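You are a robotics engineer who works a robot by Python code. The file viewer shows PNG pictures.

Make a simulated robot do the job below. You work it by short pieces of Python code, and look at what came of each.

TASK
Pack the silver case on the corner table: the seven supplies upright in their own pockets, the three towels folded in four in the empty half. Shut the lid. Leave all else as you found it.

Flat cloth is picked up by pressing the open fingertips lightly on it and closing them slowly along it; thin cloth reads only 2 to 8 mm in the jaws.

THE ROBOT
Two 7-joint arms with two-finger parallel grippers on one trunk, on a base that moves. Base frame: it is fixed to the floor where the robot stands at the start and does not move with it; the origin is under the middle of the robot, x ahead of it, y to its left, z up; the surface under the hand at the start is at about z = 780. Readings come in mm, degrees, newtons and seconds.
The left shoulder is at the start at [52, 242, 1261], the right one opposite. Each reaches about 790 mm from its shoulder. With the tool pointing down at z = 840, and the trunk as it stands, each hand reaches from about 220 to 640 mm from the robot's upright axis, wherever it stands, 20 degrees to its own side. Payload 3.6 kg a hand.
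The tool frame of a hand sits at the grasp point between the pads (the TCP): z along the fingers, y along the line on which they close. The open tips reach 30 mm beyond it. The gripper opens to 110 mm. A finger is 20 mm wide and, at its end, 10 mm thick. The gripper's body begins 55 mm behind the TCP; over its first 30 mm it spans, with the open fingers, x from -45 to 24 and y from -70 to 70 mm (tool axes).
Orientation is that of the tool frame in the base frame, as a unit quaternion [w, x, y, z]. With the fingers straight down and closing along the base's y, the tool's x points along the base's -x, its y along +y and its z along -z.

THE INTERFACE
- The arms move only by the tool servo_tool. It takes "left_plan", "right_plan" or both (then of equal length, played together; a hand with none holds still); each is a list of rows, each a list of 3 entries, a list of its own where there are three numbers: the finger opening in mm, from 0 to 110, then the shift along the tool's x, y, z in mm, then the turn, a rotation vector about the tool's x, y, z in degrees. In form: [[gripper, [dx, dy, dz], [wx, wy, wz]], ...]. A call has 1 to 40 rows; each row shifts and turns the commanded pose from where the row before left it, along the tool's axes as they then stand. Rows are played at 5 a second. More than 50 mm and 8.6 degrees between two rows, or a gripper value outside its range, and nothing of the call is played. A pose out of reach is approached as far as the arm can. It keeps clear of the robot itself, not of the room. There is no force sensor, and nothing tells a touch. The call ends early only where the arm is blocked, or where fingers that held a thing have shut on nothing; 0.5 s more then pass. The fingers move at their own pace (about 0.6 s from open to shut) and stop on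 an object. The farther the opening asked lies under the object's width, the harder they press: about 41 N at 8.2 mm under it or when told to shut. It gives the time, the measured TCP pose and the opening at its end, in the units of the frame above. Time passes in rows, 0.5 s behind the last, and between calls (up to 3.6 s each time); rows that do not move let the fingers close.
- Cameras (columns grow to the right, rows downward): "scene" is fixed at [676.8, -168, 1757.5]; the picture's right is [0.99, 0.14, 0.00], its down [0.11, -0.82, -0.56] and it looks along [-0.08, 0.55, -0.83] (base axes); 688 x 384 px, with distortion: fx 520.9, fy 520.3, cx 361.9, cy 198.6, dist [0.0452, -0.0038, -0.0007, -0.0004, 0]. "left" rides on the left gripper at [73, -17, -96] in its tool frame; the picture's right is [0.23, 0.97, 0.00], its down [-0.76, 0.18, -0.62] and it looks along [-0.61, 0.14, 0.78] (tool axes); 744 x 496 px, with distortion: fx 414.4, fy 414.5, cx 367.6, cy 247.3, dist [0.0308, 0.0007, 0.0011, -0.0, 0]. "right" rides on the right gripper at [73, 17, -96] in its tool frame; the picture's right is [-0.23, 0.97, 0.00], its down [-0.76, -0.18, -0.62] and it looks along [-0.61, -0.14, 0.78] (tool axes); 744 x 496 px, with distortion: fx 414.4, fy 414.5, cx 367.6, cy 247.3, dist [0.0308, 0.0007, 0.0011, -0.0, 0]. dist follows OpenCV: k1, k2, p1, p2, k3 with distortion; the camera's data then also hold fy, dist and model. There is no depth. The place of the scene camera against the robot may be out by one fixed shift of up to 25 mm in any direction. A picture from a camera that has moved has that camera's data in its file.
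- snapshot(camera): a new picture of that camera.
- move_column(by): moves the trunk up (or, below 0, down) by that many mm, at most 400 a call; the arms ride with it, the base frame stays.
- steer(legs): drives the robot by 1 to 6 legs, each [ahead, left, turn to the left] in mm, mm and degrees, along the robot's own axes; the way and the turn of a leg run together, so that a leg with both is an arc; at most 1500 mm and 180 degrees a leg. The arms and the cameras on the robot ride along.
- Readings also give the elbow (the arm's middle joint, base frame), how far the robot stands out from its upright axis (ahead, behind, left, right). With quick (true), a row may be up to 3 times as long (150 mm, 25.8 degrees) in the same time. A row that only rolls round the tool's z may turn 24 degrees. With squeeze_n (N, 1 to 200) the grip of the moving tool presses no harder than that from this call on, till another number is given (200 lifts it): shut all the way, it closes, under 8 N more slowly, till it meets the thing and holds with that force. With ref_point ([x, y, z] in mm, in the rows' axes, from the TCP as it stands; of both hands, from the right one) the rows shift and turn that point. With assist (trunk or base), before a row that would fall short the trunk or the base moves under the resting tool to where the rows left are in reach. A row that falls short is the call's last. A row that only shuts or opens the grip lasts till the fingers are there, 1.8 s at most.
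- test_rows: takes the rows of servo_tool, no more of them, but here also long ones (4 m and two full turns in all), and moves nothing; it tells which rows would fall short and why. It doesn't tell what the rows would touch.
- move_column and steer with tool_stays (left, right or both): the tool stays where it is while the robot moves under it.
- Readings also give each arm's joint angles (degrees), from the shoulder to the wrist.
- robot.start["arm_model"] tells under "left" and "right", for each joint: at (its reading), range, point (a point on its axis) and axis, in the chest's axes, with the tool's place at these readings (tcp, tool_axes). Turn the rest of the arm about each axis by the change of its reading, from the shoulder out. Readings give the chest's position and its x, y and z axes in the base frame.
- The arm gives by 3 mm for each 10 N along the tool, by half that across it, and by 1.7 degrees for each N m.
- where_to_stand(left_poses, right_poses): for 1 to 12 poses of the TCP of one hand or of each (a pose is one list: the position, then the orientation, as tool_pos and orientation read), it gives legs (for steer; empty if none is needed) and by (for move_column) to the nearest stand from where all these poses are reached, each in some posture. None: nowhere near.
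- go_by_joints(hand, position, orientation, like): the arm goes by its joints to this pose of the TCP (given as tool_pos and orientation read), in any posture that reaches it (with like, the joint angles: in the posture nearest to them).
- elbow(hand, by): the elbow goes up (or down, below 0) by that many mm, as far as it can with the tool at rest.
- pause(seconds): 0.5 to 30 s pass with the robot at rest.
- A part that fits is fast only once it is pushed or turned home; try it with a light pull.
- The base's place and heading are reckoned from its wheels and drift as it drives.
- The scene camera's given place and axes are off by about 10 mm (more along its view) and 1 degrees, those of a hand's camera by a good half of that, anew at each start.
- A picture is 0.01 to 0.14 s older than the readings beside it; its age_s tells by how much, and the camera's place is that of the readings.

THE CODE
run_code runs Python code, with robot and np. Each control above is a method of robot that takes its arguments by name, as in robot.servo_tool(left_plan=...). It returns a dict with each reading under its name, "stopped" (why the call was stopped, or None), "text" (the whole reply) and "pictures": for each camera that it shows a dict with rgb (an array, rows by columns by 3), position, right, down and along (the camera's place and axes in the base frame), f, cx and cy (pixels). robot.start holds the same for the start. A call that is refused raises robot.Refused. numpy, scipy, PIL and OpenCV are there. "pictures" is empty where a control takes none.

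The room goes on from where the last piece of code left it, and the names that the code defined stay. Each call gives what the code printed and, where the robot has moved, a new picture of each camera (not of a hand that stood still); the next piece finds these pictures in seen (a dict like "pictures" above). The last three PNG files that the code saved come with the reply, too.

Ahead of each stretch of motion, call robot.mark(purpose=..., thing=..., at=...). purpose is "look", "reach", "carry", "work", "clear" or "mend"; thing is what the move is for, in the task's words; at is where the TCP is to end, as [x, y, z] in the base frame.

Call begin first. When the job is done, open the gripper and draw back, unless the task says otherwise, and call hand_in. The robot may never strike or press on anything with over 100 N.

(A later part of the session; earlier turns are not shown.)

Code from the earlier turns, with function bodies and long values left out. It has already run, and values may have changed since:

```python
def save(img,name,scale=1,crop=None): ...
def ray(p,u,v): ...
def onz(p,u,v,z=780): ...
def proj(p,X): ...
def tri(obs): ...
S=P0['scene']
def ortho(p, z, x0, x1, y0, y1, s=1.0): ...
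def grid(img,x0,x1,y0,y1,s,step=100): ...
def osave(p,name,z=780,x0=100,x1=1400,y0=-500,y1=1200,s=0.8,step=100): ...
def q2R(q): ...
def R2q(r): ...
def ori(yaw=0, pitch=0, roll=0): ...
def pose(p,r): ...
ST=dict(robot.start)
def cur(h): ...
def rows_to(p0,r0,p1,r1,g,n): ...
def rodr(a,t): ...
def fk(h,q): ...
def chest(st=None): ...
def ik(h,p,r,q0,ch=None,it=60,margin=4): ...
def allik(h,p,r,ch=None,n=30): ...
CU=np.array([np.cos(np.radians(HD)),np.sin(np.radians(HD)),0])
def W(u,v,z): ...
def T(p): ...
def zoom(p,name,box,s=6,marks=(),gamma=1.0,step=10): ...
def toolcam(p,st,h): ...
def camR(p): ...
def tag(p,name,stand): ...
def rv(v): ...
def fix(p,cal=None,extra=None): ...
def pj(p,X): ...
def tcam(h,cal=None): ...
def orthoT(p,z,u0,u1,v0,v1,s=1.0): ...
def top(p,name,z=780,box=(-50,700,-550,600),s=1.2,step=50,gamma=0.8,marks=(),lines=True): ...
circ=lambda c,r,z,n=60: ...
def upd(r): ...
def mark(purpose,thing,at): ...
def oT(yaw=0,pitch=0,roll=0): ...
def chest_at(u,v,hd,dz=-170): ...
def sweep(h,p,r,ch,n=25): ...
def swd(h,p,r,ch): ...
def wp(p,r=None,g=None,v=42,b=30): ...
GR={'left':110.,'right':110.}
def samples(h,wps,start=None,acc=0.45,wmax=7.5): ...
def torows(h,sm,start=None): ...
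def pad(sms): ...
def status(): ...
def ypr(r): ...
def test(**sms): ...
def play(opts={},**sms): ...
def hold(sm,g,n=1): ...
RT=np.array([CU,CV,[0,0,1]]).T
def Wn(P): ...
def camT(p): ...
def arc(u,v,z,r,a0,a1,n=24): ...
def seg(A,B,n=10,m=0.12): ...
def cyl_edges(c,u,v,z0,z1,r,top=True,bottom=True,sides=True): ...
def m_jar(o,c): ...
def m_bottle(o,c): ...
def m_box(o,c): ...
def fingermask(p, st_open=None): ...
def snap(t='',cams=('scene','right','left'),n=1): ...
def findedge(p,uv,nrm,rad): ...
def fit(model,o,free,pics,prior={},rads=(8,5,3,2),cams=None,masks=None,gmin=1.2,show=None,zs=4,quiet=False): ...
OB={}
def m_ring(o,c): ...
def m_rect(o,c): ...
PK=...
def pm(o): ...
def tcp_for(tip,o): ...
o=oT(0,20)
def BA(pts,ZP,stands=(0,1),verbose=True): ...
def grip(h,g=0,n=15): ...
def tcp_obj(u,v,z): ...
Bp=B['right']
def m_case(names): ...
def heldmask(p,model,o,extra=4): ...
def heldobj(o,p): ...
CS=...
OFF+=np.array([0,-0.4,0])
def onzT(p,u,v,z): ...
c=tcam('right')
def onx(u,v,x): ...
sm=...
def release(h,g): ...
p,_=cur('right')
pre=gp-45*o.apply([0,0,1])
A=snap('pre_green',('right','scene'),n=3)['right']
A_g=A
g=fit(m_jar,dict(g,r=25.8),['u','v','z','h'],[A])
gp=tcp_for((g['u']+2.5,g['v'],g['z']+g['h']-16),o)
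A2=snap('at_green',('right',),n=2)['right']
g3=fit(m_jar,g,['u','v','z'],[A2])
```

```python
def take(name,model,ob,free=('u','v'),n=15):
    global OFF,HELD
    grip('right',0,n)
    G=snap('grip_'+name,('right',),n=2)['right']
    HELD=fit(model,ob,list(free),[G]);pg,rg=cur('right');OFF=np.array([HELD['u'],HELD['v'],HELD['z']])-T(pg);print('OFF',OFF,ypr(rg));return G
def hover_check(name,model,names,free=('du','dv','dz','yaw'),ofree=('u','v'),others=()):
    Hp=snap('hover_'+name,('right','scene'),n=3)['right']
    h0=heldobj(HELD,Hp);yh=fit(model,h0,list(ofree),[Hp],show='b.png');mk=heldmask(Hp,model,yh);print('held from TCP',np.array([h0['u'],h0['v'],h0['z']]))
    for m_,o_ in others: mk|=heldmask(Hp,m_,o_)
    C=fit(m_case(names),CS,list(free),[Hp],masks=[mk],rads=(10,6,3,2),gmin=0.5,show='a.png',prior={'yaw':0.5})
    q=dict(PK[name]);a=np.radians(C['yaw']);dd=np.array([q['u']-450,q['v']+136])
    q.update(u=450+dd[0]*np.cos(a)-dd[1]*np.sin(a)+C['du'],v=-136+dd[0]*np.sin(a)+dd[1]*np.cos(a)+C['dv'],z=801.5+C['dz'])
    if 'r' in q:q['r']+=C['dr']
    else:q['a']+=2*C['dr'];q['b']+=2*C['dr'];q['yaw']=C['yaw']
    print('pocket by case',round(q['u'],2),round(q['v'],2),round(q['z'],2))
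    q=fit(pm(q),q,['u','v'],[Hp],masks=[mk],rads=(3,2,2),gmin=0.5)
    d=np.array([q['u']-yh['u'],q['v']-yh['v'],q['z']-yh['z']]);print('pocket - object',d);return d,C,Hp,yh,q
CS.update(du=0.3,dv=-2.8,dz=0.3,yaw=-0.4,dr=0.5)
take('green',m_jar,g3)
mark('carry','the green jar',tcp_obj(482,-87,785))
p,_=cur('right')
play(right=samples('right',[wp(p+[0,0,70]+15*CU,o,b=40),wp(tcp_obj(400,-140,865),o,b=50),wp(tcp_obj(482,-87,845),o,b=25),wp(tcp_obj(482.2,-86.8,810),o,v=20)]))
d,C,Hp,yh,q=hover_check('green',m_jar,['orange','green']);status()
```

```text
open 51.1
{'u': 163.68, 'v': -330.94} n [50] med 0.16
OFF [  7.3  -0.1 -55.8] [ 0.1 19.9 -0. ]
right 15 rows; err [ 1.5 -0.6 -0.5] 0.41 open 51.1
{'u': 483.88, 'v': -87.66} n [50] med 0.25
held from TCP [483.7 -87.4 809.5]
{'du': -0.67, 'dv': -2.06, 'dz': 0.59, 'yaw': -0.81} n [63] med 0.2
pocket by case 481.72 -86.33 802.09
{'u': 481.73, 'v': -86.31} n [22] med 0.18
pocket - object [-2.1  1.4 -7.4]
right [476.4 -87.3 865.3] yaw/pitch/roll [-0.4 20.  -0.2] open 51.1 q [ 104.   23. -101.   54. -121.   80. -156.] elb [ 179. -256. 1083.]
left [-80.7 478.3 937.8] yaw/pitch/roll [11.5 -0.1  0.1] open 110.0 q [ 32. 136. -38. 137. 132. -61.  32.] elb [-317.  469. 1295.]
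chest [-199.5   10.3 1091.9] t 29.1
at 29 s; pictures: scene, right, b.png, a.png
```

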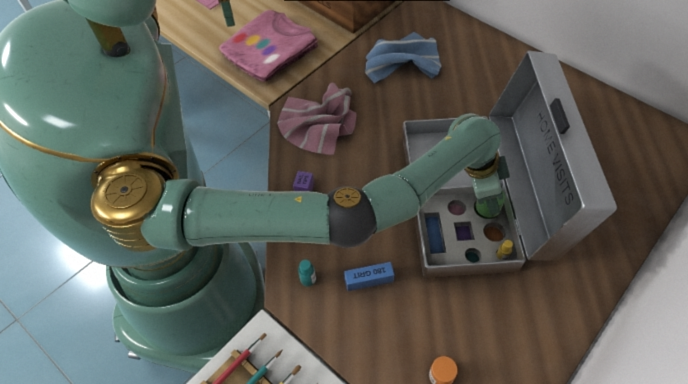

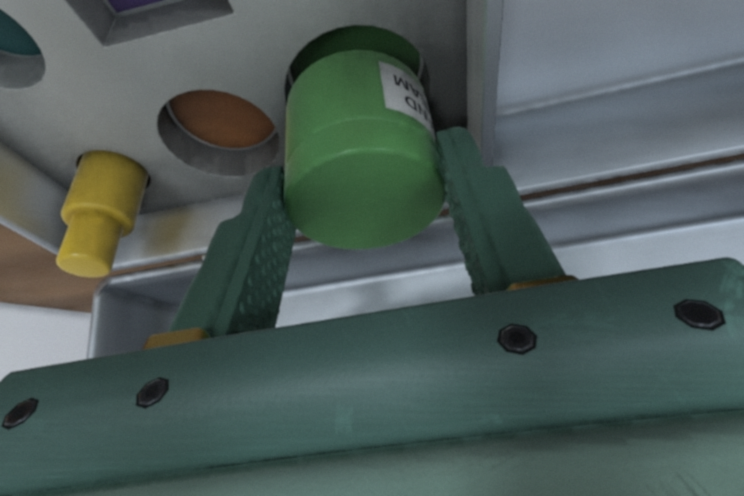

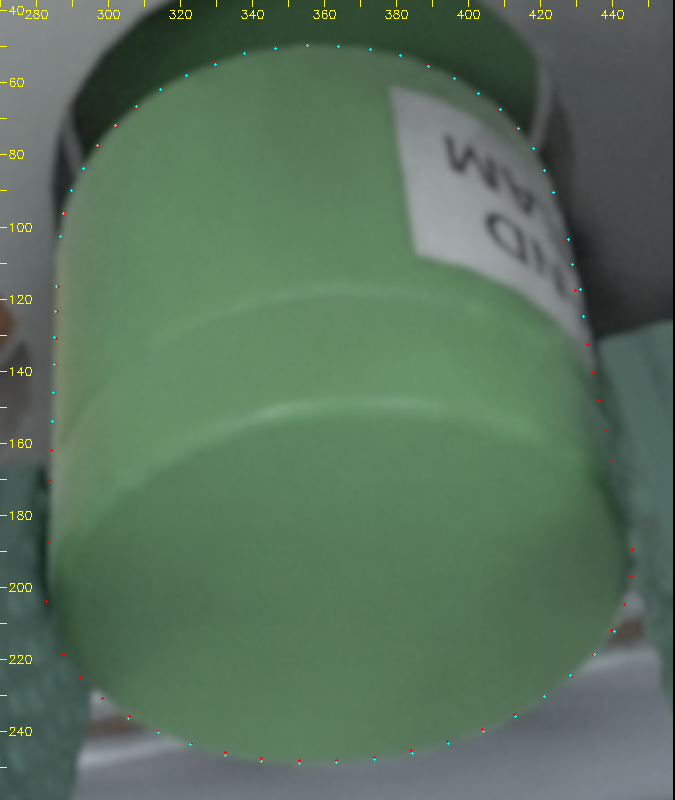

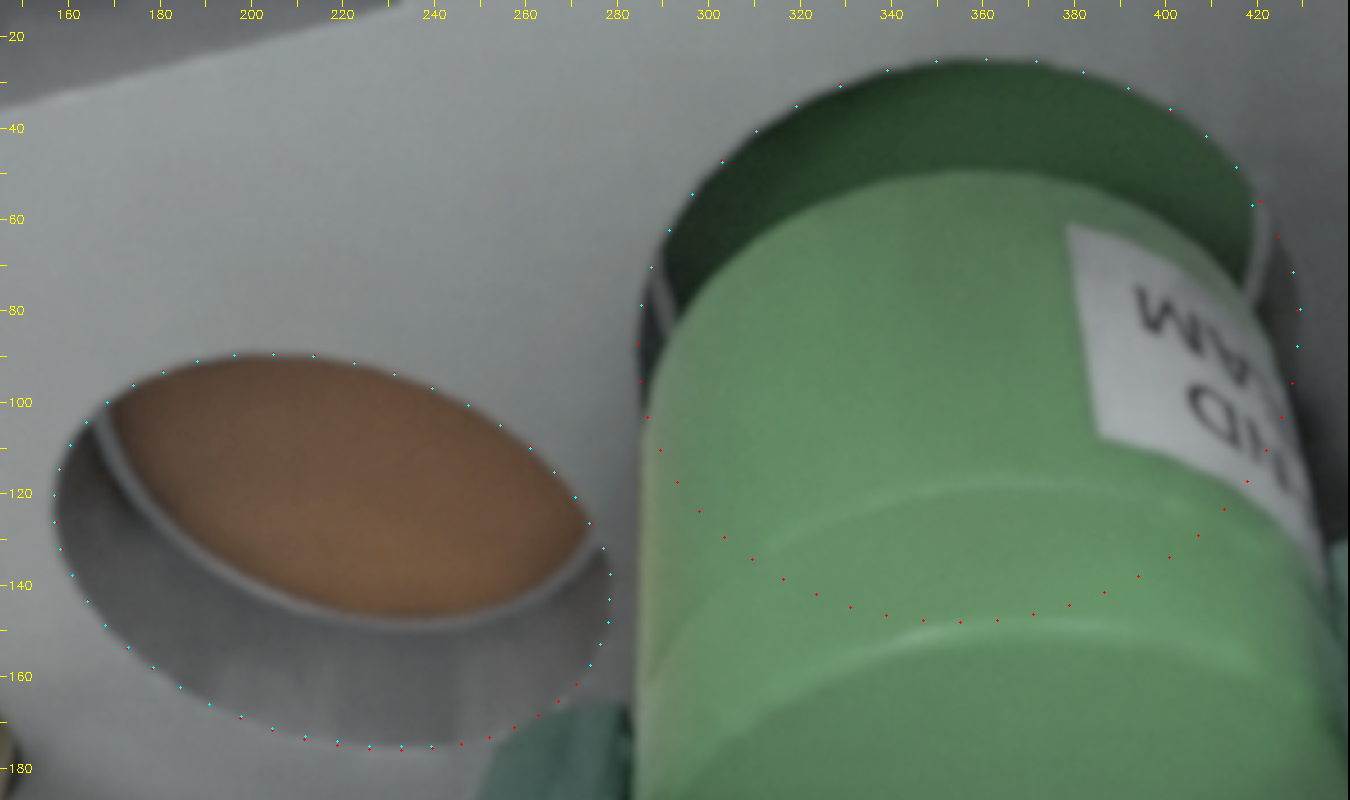

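```python
def insert(du,dv,dz1,dz2,r=None):
    p,r_=cur('right');dd=RT@np.array([du,dv,0]);r=r or r_
    play(right=samples('right',[wp(p+dd+[0,0,dz1],r,v=4,b=0),wp(p+dd+[0,0,dz2],r,v=5)]))
def slip(model):
    I=snap('in',('right',),n=2)['right'];h0=heldobj(HELD,I);print('expected',np.array([h0['u'],h0['v'],h0['z']]))
    top_=lambda o,c:model(o,c)[1:] if model is m_jar else model(o,c)
    fit(top_,h0,['z'],[I],show='b.png');return I
insert(-2.5,1.4,-2.5,-12)
I=slip(m_jar)
```

```text
right 3 rows; err [ 0.3  0.2 -0.3] 0.16 open 51.1
expected [481.5 -85.9 797.2]
{'z': 797.35} n [26] med 0.57
at 30 s; pictures: scene, right, b.png
```

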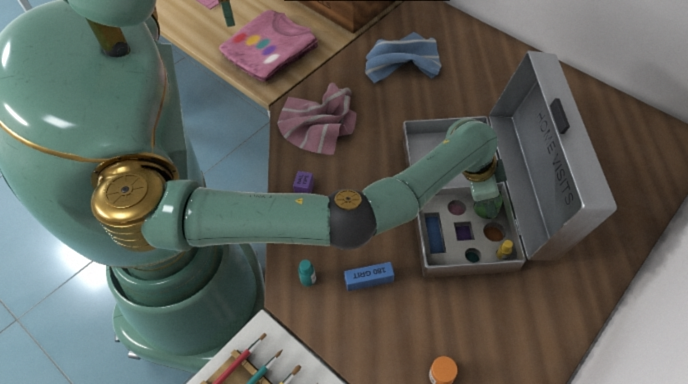

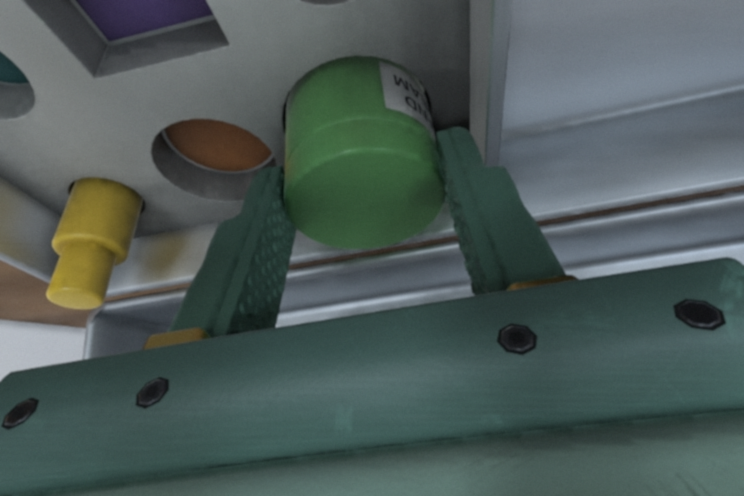

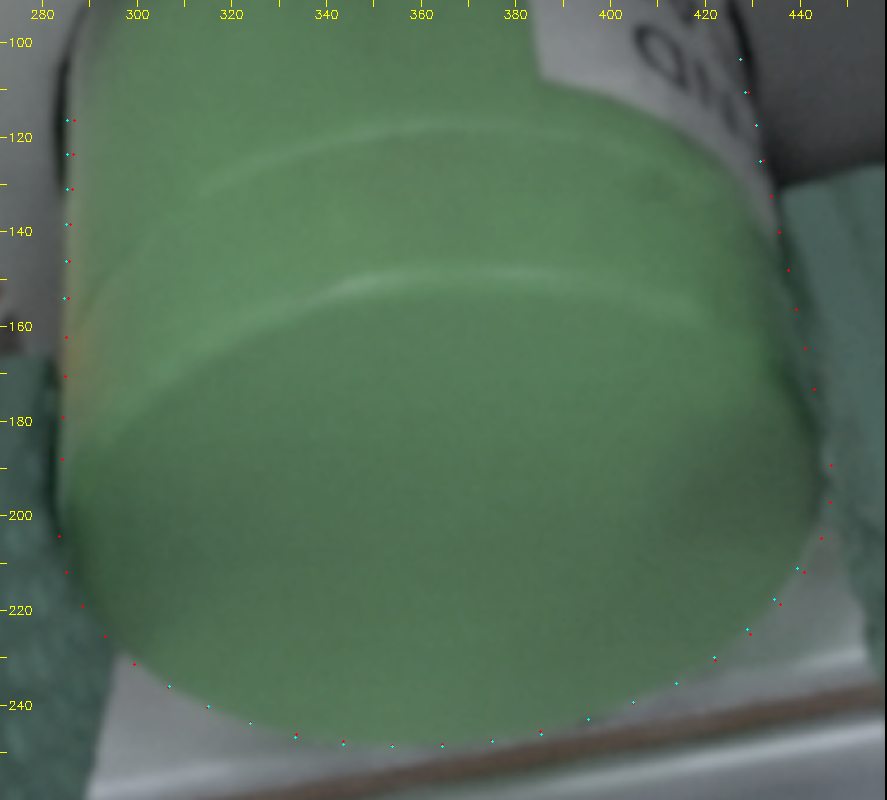

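```python
p,r_=cur('right');play(right=samples('right',[wp(p+[0,0,-11.3],r_,v=5)]))
og=fit(m_jar,dict(OB['orange'],z=782,r=22,h=51,u=335,v=-425),['u','v','h'],[A_g,S],show='b.png');OB['orange']=og
p,_=cur('right');mark('clear','the green jar',p+[0,0,60]-8*CU)
release('right',56.5)
gp=tcp_for((og['u']+2.5,og['v'],og['z']+og['h']-13),o);pre=gp-45*o.apply([0,0,1])
sm=samples('right',[wp(p+[0,0,78]-14*CU,o,56.5,b=28),wp(tcp_for((360,-330,895),o),o,62,b=60),wp(pre,o,66)])
test(right=sm+samples('right',[wp(gp),wp(gp+[0,0,80]),wp(tcp_for((487,-146,890),o)),wp(tcp_for((489,-146,823),o))],start=sm[-1]))
mark('reach','the orange jar',gp)
play(right=sm)
A=snap('pre_orange',('right','scene'),n=3)['right']
og=fit(m_jar,og,['u','v','r','h'],[A],show='a.png');status()
```

```text
right 3 rows; err [-0.4 -0.4  1.7] 0.25 open 51.1
{'u': 332.12, 'v': -425.69, 'h': 56.81} n [27, 45] med 0.51
open 56.9
27 rows; test: right hand would fall short: row 12, 13 (row 12: joint 3, 7 at its end (1 is at the shoulder); short by 6.0 mm and 0.0 degrees; another posture of the arm reaches the last pose; with assist the robot looks for a place from which the rows are in reach)
right 13 rows; err [ 7.4 14.7  6.2] 0.09 open 65.9
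{'u': 337.99, 'v': -427.55, 'r': 22.67, 'h': 44.34} n [65] med 0.18
right [ 316.4 -411.   902.5] yaw/pitch/roll [ 0.  19.9 -0. ] open 65.9 q [ 154.   83. -145.  101. -117.   77. -172.] elb [ -18. -513. 1113.]
left [-80.7 478.2 937.5] yaw/pitch/roll [11.5 -0.1  0.1] open 110.0 q [ 32. 135. -38. 137. 132. -62.  33.] elb [-318.  470. 1294.]
chest [-199.6   10.2 1092.1] t 34.7
at 35 s; pictures: scene, right, b.png, a.png
```

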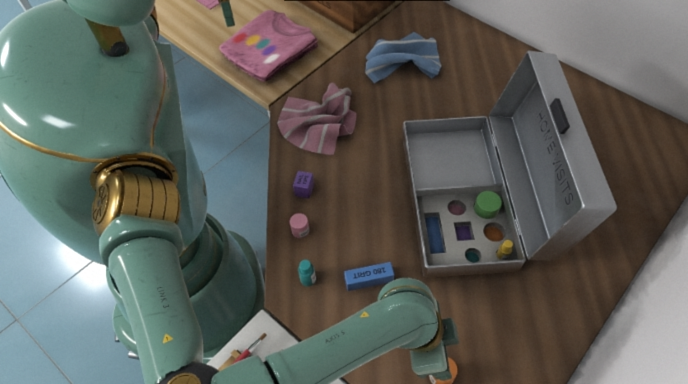

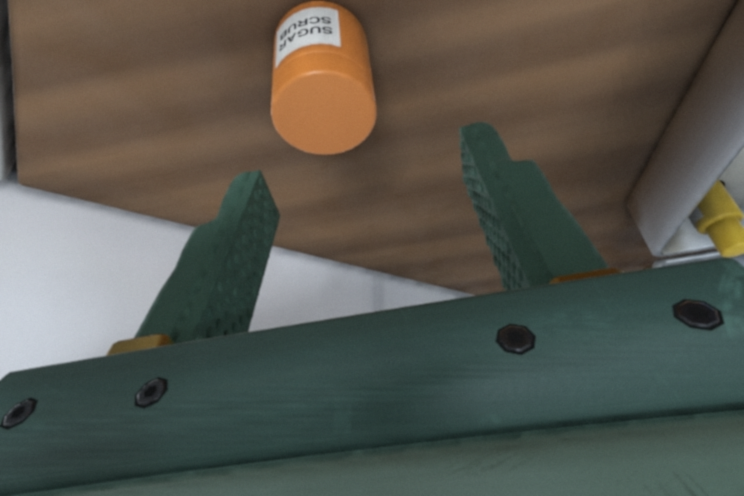

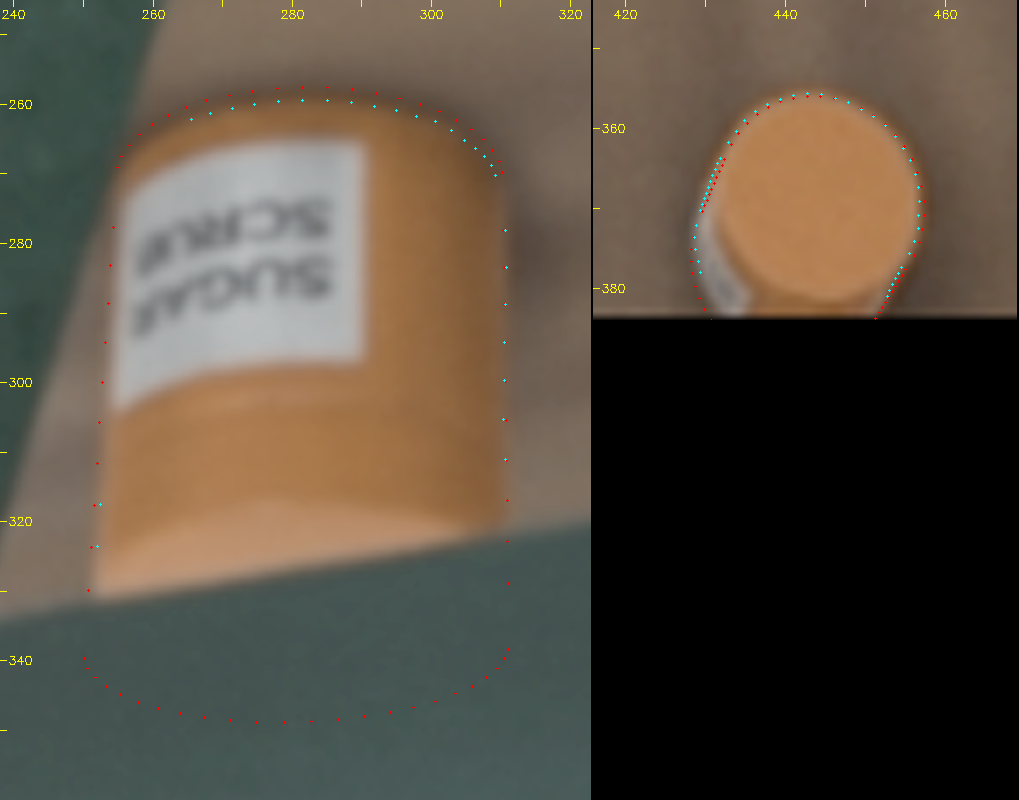

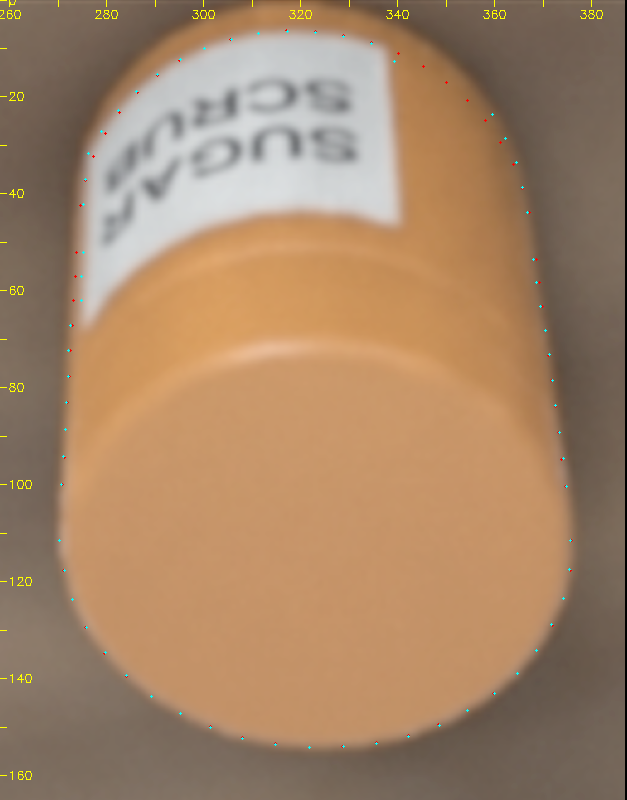

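```python
A_o=A
def m_jartop(o,c): return m_jar(o,c)[1:]+[arc(o['u'],o['v'],o['z']+o['h'],o['r']-0.7,np.pi-1,np.pi+1)]
og=fit(lambda o,c:m_jar(o,c)[1:],dict(og,u=334,v=-427,r=21.9,z=782,h=50),['u','v','h'],[A,S],rads=(4,3,2));OB['orange']=og
oo=oT(-42,20)
def gpose(ob,r,depth,fwd=2.5):
    f=r.apply([0,0,1]);f[2]=0;n=np.linalg.norm(f);f=f/n*fwd if n>0.05 else 0*f
    return W(ob['u'],ob['v'],ob['z']+ob['h']-depth)+f-30*r.apply([0,0,1])
op=oT(-30,20);gp=gpose(og,op,15);pre=gp-28*op.apply([0,0,1])
sm=samples('right',[wp(pre,op,64,b=14),wp(gp,v=20)])
pk=dict(og,u=487.5,v=-145.7,z=785)
test(right=sm+samples('right',[wp(gp+[0,0,80]),wp(gpose(pk,oo,15)+[0,0,70],oo),wp(gpose(pk,oo,15))],start=sm[-1]))
print(T(pre),T(gp))
```

```text
{'u': 332.23, 'v': -425.82, 'h': 50.98} n [44, 35] med 0.6
21 rows; test: every row is in reach
[ 317.2 -417.2  872.5] [ 325.5 -421.9  846.2]
at 35 s; pictures: scene
```

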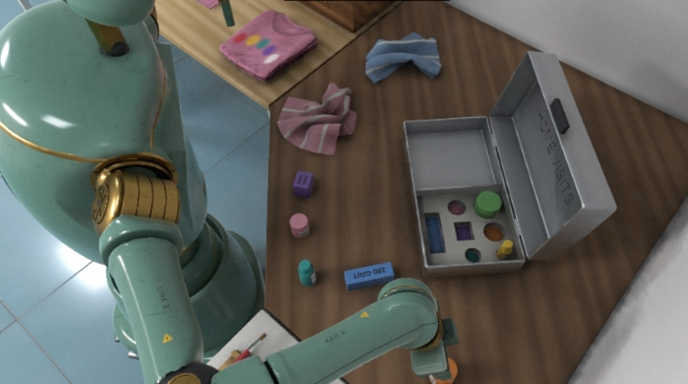

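```python
play(right=sm)
A2=snap('at_orange',('right',),n=2)['right']
og2=fit(m_jar,og,['u','v','z','r','h'],[A2,A_o],rads=(6,3,2),show='a.png')
og3=fit(m_jar,dict(og2,r=21.9),['u','v','z','h'],[A2],rads=(3,2));status();print(T(gpose(og3,op,15)))
```

```text
right 8 rows; err [-0.3 -0.5 -0.1] 0.15 open 62.8
{'u': 338.11, 'v': -427.51, 'z': 776.84, 'r': 22.65, 'h': 49.92} n [68, 63] med 0.49
{'u': 334.63, 'v': -424.71, 'z': 782.53, 'h': 47.79} n [68] med 0.18
right [ 325.2 -422.4  846.1] yaw/pitch/roll [-30.1  20.   -0.1] open 62.8 q [ 122.   79. -122.   98. -130.   78. -136.] elb [  12. -501. 1098.]
left [-80.9 478.1 937.8] yaw/pitch/roll [11.5 -0.1  0.1] open 110.0 q [ 32. 135. -38. 137. 132. -62.  33.] elb [-319.  471. 1293.]
chest [-199.7   10.1 1092. ] t 36.8
[ 327.9 -420.8  843.5]
at 37 s; pictures: scene, right, a.png
```

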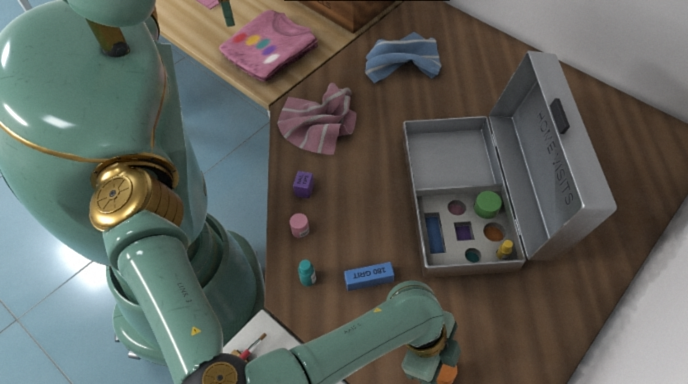

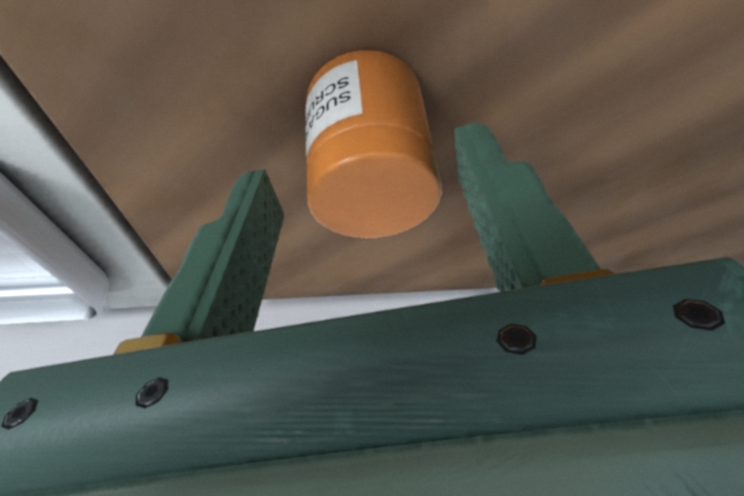

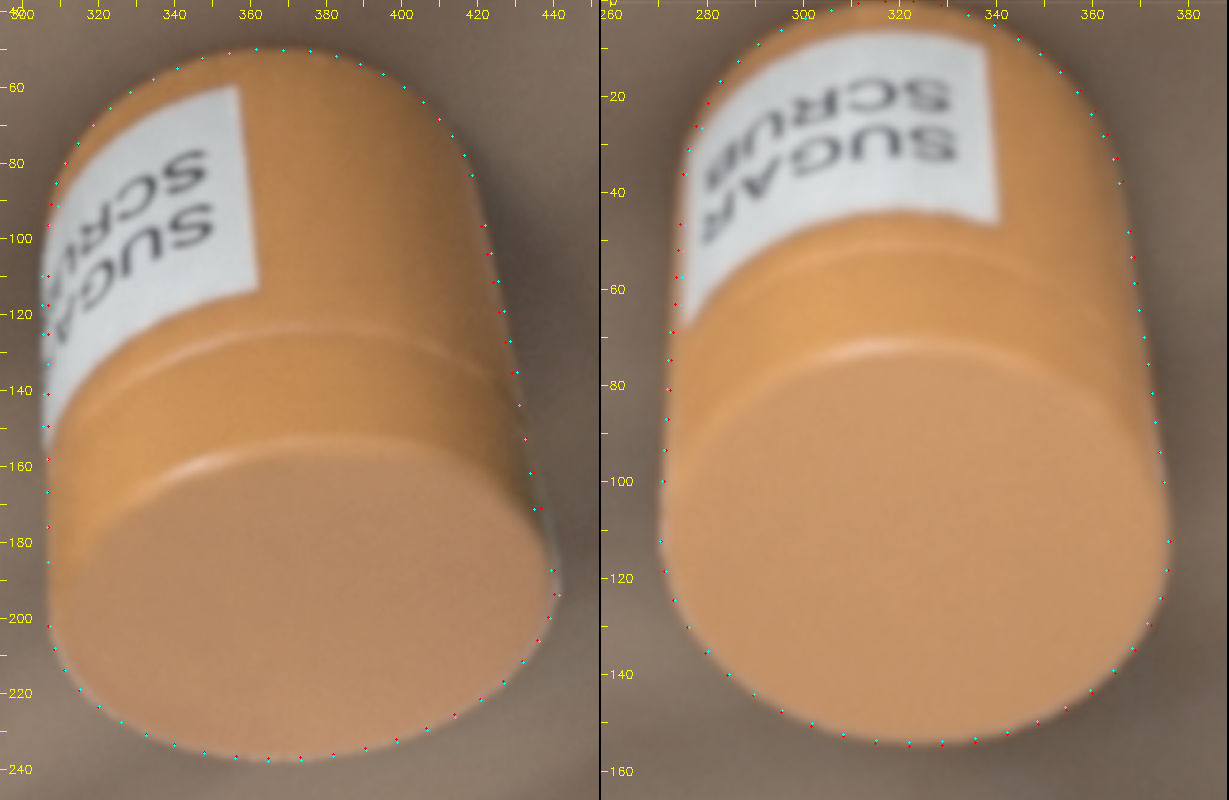

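```python
def take(name,model,ob,free=('u','v'),n=15):
    global OFFT,HELD,RG
    grip('right',0,n)
    G=snap('grip_'+name,('right',),n=2)['right']
    HELD=fit(model,ob,list(free),[G]);pg,RG=cur('right');OFFT=RG.inv().apply(W(HELD['u'],HELD['v'],HELD['z'])-pg);print('OFF tool',OFFT,ypr(RG));return G
def heldobj(o,p):
    rr=q2R(p['st']['right_orientation']);t=T(np.array(p['st']['right_tool_pos'])+rr.apply(OFFT));o=dict(o,u=t[0],v=t[1],z=t[2])
    if 'yaw' in o:o['yaw']+=ypr(rr)[0]-ypr(RG)[0]
    return o
def tcp_obj(u,v,z,r): return W(u,v,z)-r.apply(OFFT)
play(right=samples('right',[wp(gpose(og3,op,15),op,54,v=10)]))
take('orange',m_jar,og3)
p,_=cur('right')
sm=samples('right',[wp(p+[0,0,75]+5*CU,op,b=40),wp(tcp_obj(440,-220,872,oo),oo,b=50),wp(tcp_obj(487.3,-145.3,862,oo),oo,b=22),wp(tcp_obj(487.3,-145.3,836,oo),oo,v=20)])
r=test(right=sm)
if 'every row' in r['text']:
    mark('carry','the orange jar',tcp_obj(487.3,-145.3,785,oo));play(right=sm)
    Hp=snap('hover',('right','scene'),n=3)['right'];status()
```

```text
right 1 rows; err [0.2 0.4 0.1] 0.31 open 53.8
open 42.9
{'u': 334.96, 'v': -425.83} n [50] med 0.3
OFF tool [13.3 -0.1 60.4] [-29.8  20.3   0. ]
13 rows; test: every row is in reach
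right 13 rows; err [ 1.3  1.1 -0.8] 0.4 open 42.9
right [ 482.6 -138.6  896.5] yaw/pitch/roll [-42.3  19.9  -0.2] open 42.9 q [ 110.   18. -111.   42. -119.   92. -128.] elb [ 180. -229. 1109.]
left [-80.7 478.3 937.7] yaw/pitch/roll [11.5 -0.1  0.1] open 110.0 q [ 32. 135. -38. 137. 132. -62.  33.] elb [-319.  471. 1293.]
chest [-199.6   10.3 1092.3] t 42.1
at 42 s; pictures: scene, right
```

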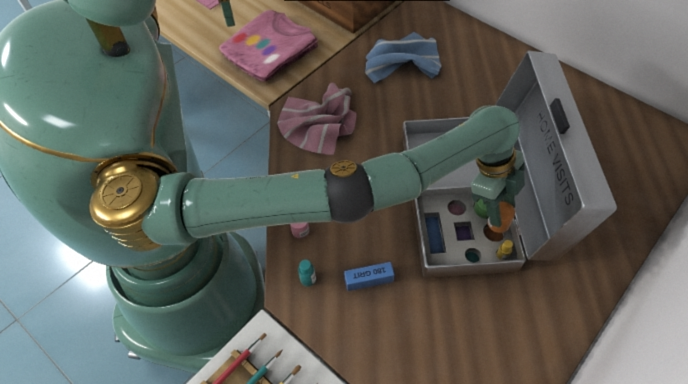

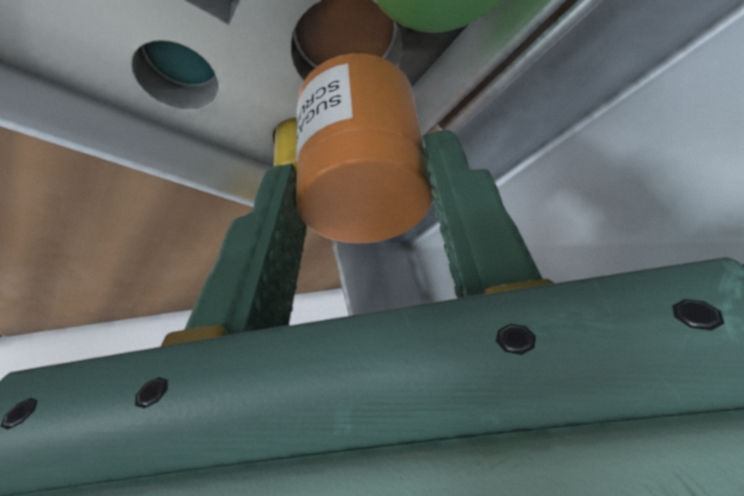

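```python
def hover_fit(Hp,name,model,names,free=('du','dv','dz','yaw'),ofree=('u','v'),others=()):
    h0=heldobj(HELD,Hp);yh=fit(model,h0,list(ofree),[Hp],show='b.png',rads=(3,2));mk=heldmask(Hp,model,yh);print('held from TCP',np.array([h0['u'],h0['v'],h0['z']]))
    for m_,o_ in others: mk|=heldmask(Hp,m_,o_,6)
    C=fit(m_case(names),CS,list(free),[Hp],masks=[mk],rads=(10,6,3,2),gmin=0.5,show='a.png',prior={'yaw':0.5})
    q=dict(PK[name]);a=np.radians(C['yaw']);dd=np.array([q['u']-450,q['v']+136])
    q.update(u=450+dd[0]*np.cos(a)-dd[1]*np.sin(a)+C['du'],v=-136+dd[0]*np.sin(a)+dd[1]*np.cos(a)+C['dv'],z=801.5+C['dz'])
    if 'r' in q:q['r']+=C['dr']
    else:q['a']+=2*C['dr'];q['b']+=2*C['dr'];q['yaw']=C['yaw']
    print('pocket by case',round(q['u'],2),round(q['v'],2),round(q['z'],2))
    q=fit(pm(q),q,['u','v'],[Hp],masks=[mk],rads=(3,2,2),gmin=0.5)
    d=np.array([q['u']-yh['u'],q['v']-yh['v'],q['z']-yh['z']]);print('pocket - object',d);return d,C,yh,q
GIN=(m_jar,dict(u=481.8,v=-86.5,z=785,r=25.9,h=43.5));YIN=(m_bottle,dict(OB['yellow'],u=494,v=-198.4,z=785))
d,C,yh,q=hover_fit(Hp,'orange',m_jar,['orange','teal','purple'],others=[GIN,YIN])
```

```text
{'u': 488.24, 'v': -144.4} n [50] med 0.37
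held from TCP [ 488.3 -144.3  835.2]
{'du': -0.65, 'dv': -2.34, 'dz': -0.56, 'yaw': -0.63} n [70] med 0.25
pocket by case 486.73 -145.26 800.94
{'u': 486.7, 'v': -145.34} n [14] med 0.36
pocket - object [ -1.5  -0.9 -34.2]
at 42 s; pictures: b.png, a.png
```

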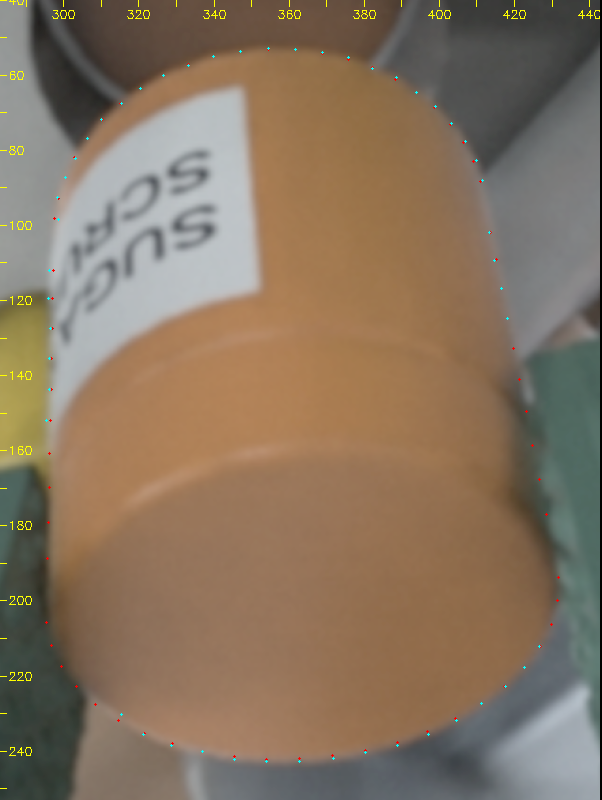

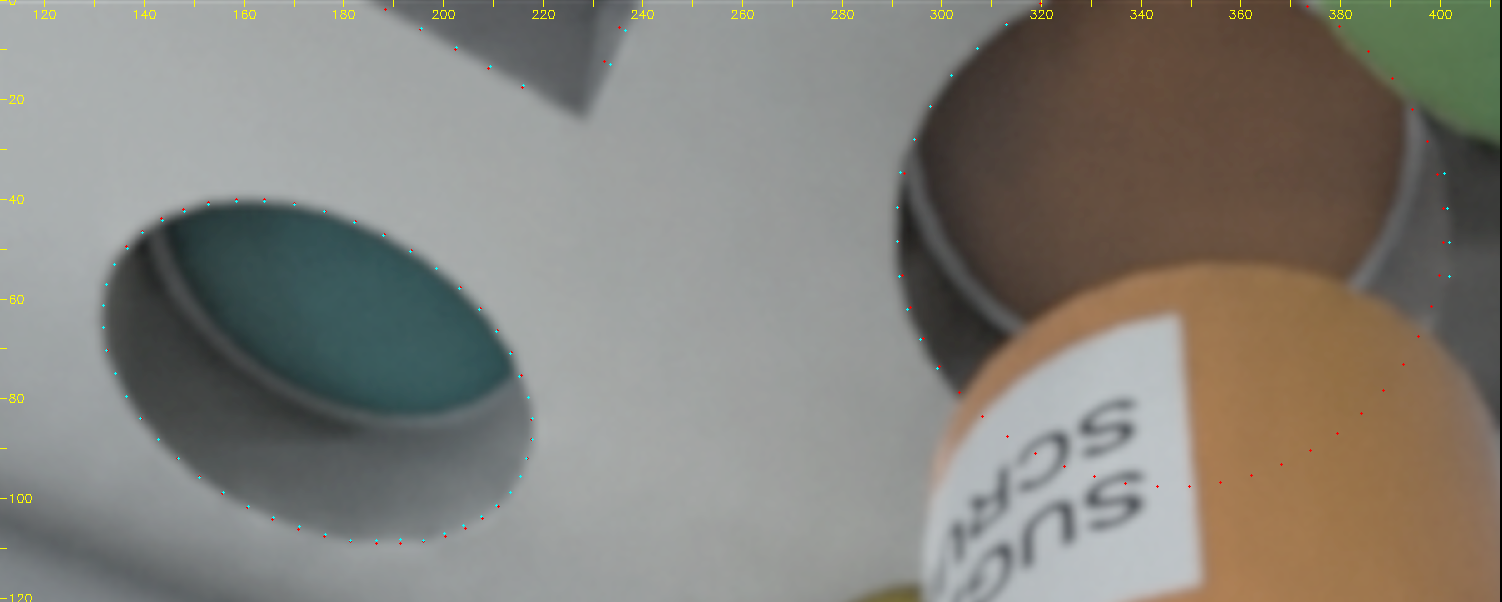

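```python
p,r_=cur('right');dd=RT@np.array([-1.5,-0.9,0])
play(right=samples('right',[wp(p+dd+[0,0,-8],oo,v=10,b=0),wp(p+dd+[0,0,-28],oo,v=10)]))
Hp2=snap('hover',('right',),n=3)['right']
d,C,yh,q=hover_fit(Hp2,'orange',m_jar,['orange','teal','purple'],others=[GIN,YIN])
```

```text
right 4 rows; err [-0.4 -0.4 -0.8] 0.44 open 42.9
{'u': 486.41, 'v': -145.5} n [48] med 0.39
held from TCP [ 486.3 -145.5  806.4]
{'du': -0.6, 'dv': -2.59, 'dz': -0.75, 'yaw': -0.73} n [79] med 0.29
pocket by case 486.77 -145.58 800.75
{'u': 486.72, 'v': -145.46} n [11] med 0.09
pocket - object [ 0.3  0.  -5.6]
at 43 s; pictures: scene, right, b.png, a.png
```

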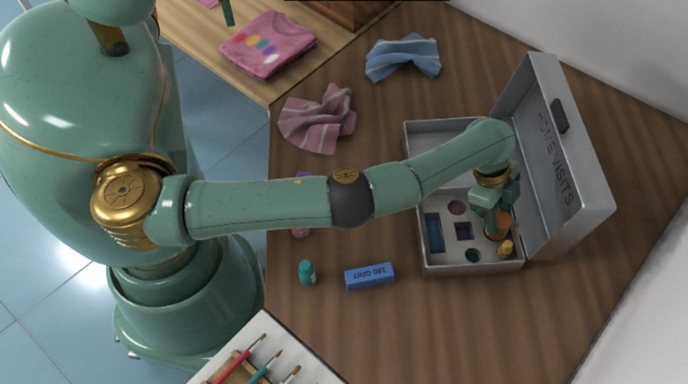

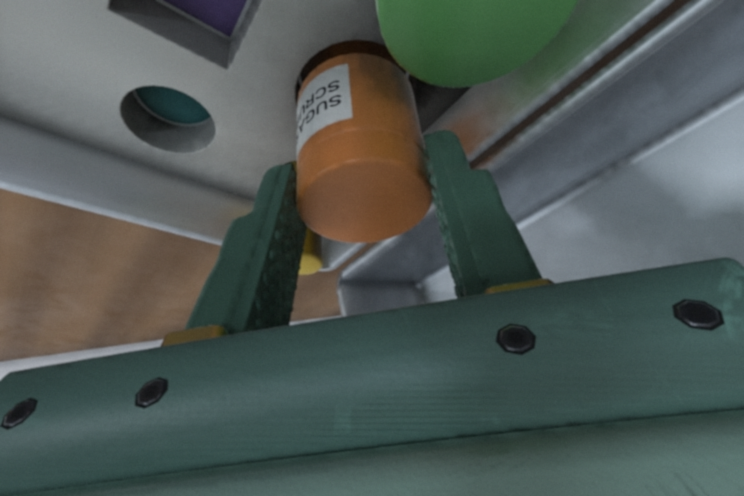

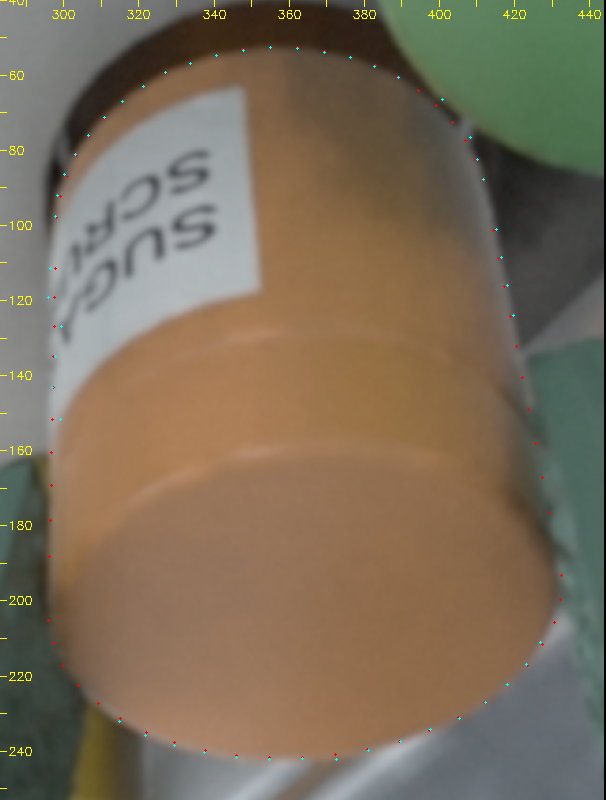

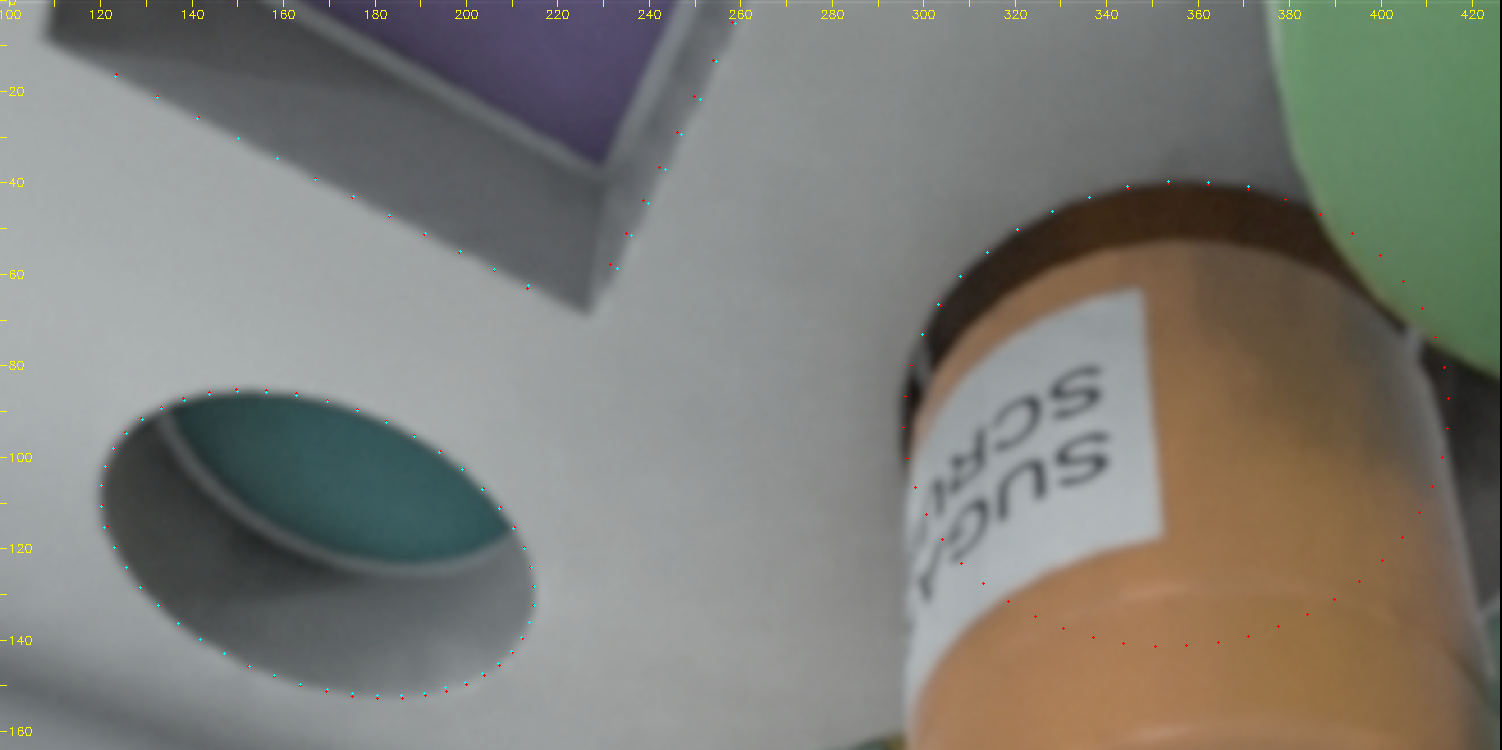

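```python
insert(0.3,0,-3,-11);I=slip(m_jar)
```

```text
right 3 rows; err [0.3 0.4 0.6] 0.11 open 42.9
expected [ 486.9 -145.   796. ]
{'z': 796.25} n [26] med 0.7
at 45 s; pictures: scene, right, b.png
```

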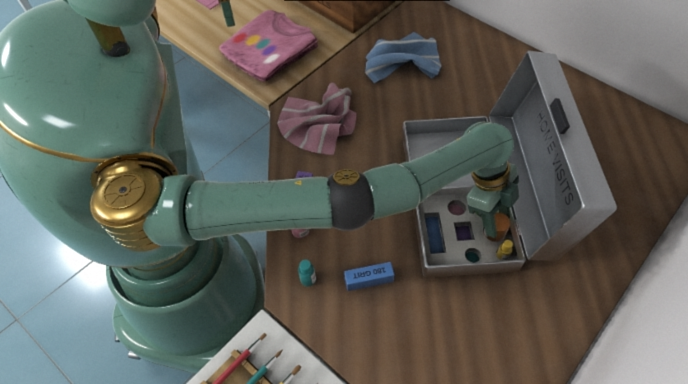

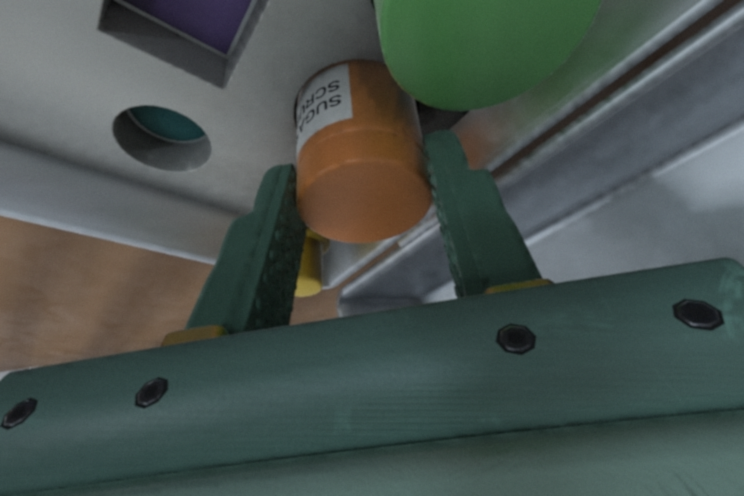

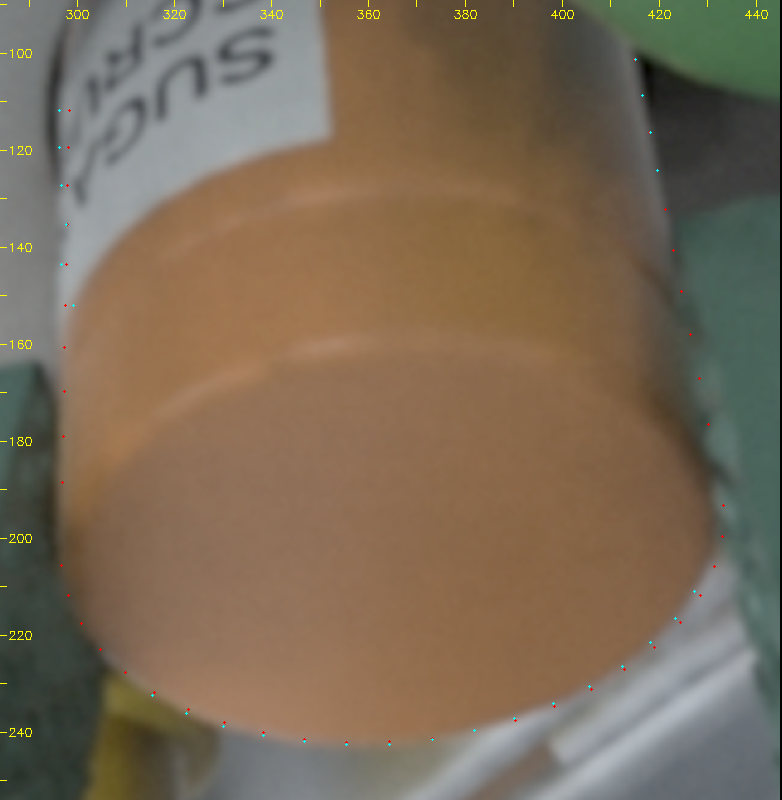

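```python
p,r_=cur('right');play(right=samples('right',[wp(p+[0,0,-11],r_,v=5)]))
p,_=cur('right');mark('clear','the orange jar',p+[0,0,60])
release('right',48)
upd(robot.move_column(by=60));status()
tl=OB['teal'];tl.update(z=782,h=67,r=15.6,rc=11,hc=16)
ot=oT(-10,3);gp=gpose(tl,ot,15,0.5);pre=gp+[0,0,32]+12*CU
pk=dict(tl,u=432.5,v=-196.3,z=785);ot2=oT(-10,3)
sm=samples('right',[wp(W(330,-200,930),oT(-25,8),48,b=80),wp(pre,ot,46)])
test(right=sm+samples('right',[wp(gp,b=0),wp(gp+[0,0,40]+10*CU),wp(gp+[0,0,75]+110*CU),wp(gpose(pk,ot2,15)+[0,0,70],ot2),wp(gpose(pk,ot2,15))],start=sm[-1]))
print(swd('right',gp,ot,chest()),swd('right',pre,ot,chest()),swd('right',gpose(pk,ot2,15),ot2,chest()))
```

```text
right 3 rows; err [-0.5 -0.8  0.9] 0.13 open 42.9
open 48.0
right [ 480.9 -140.6  906.2] yaw/pitch/roll [-41.8  19.9   0.1] open 48.0 q [  96.    4. -110.   11. -113.   86. -142.] elb [ 150. -159. 1116.]
left [-79.6 478.4 997.2] yaw/pitch/roll [11.5 -0.4  0.2] open 110.0 q [ 21. 135. -32. 133. 134. -60.  32.] elb [-314.  471. 1358.]
chest [-220.7    5.8 1151.1] t 47.6
26 rows; test: every row is in reach
256.92833664265703 258.6451655138791 584.7872312186839
at 48 s; pictures: scene, right, left
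```

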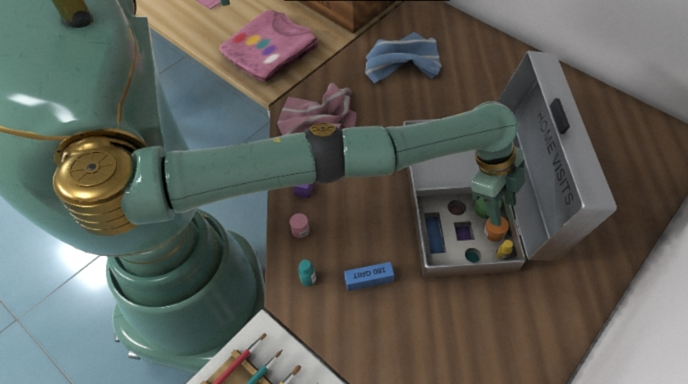

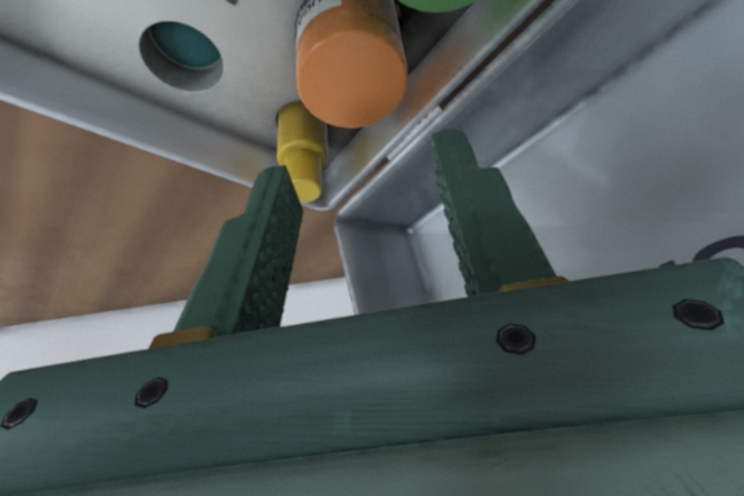

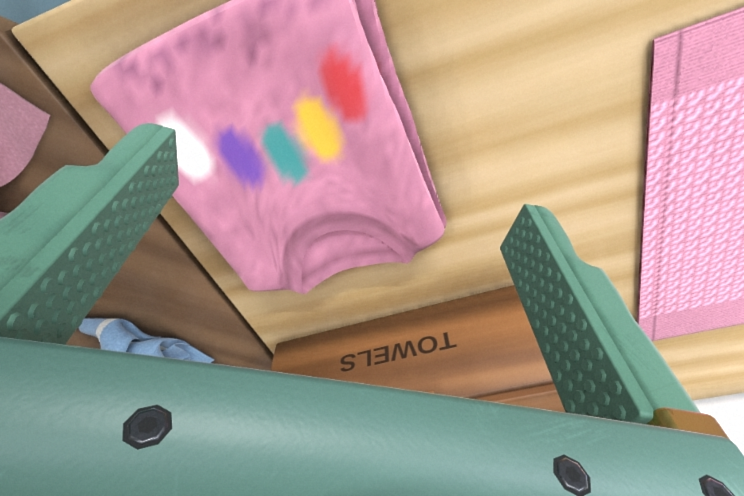

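```python
P4=snap('after_orange')
mark('reach','the teal bottle',gp)
play(right=sm)
A=snap('pre_teal',('right',),n=3)['right']
t1=fit(m_bottle,tl,['u','v','r','h','rc'],[A],show='a.png');t2=fit(m_bottle,dict(t1,r=15.55),['u','v','z','h','rc'],[A]);status()
```

```text
right 12 rows; err [-0.6  0.9  1.1] 0.39 open 44.9
{'u': 95.95, 'v': -216.86, 'r': 15.63, 'h': 66.66, 'rc': 10.93} n [88] med 0.18
{'u': 95.63, 'v': -216.7, 'z': 783.14, 'h': 66.3, 'rc': 10.87} n [88] med 0.18
right [ 106.8 -215.6  897.1] yaw/pitch/roll [-10.3   3.1  -0.3] open 44.9 q [ 117.   71. -123.  140. -130.   89. -114.] elb [  26. -482. 1168.]
left [-80.6 478.4 997.9] yaw/pitch/roll [11.5 -0.3  0.2] open 110.0 q [ 22. 135. -32. 134. 134. -60.  32.] elb [-315.  471. 1358.]
chest [-222.3    5.8 1151.2] t 50.9
at 51 s; pictures: scene, right, a.png
```

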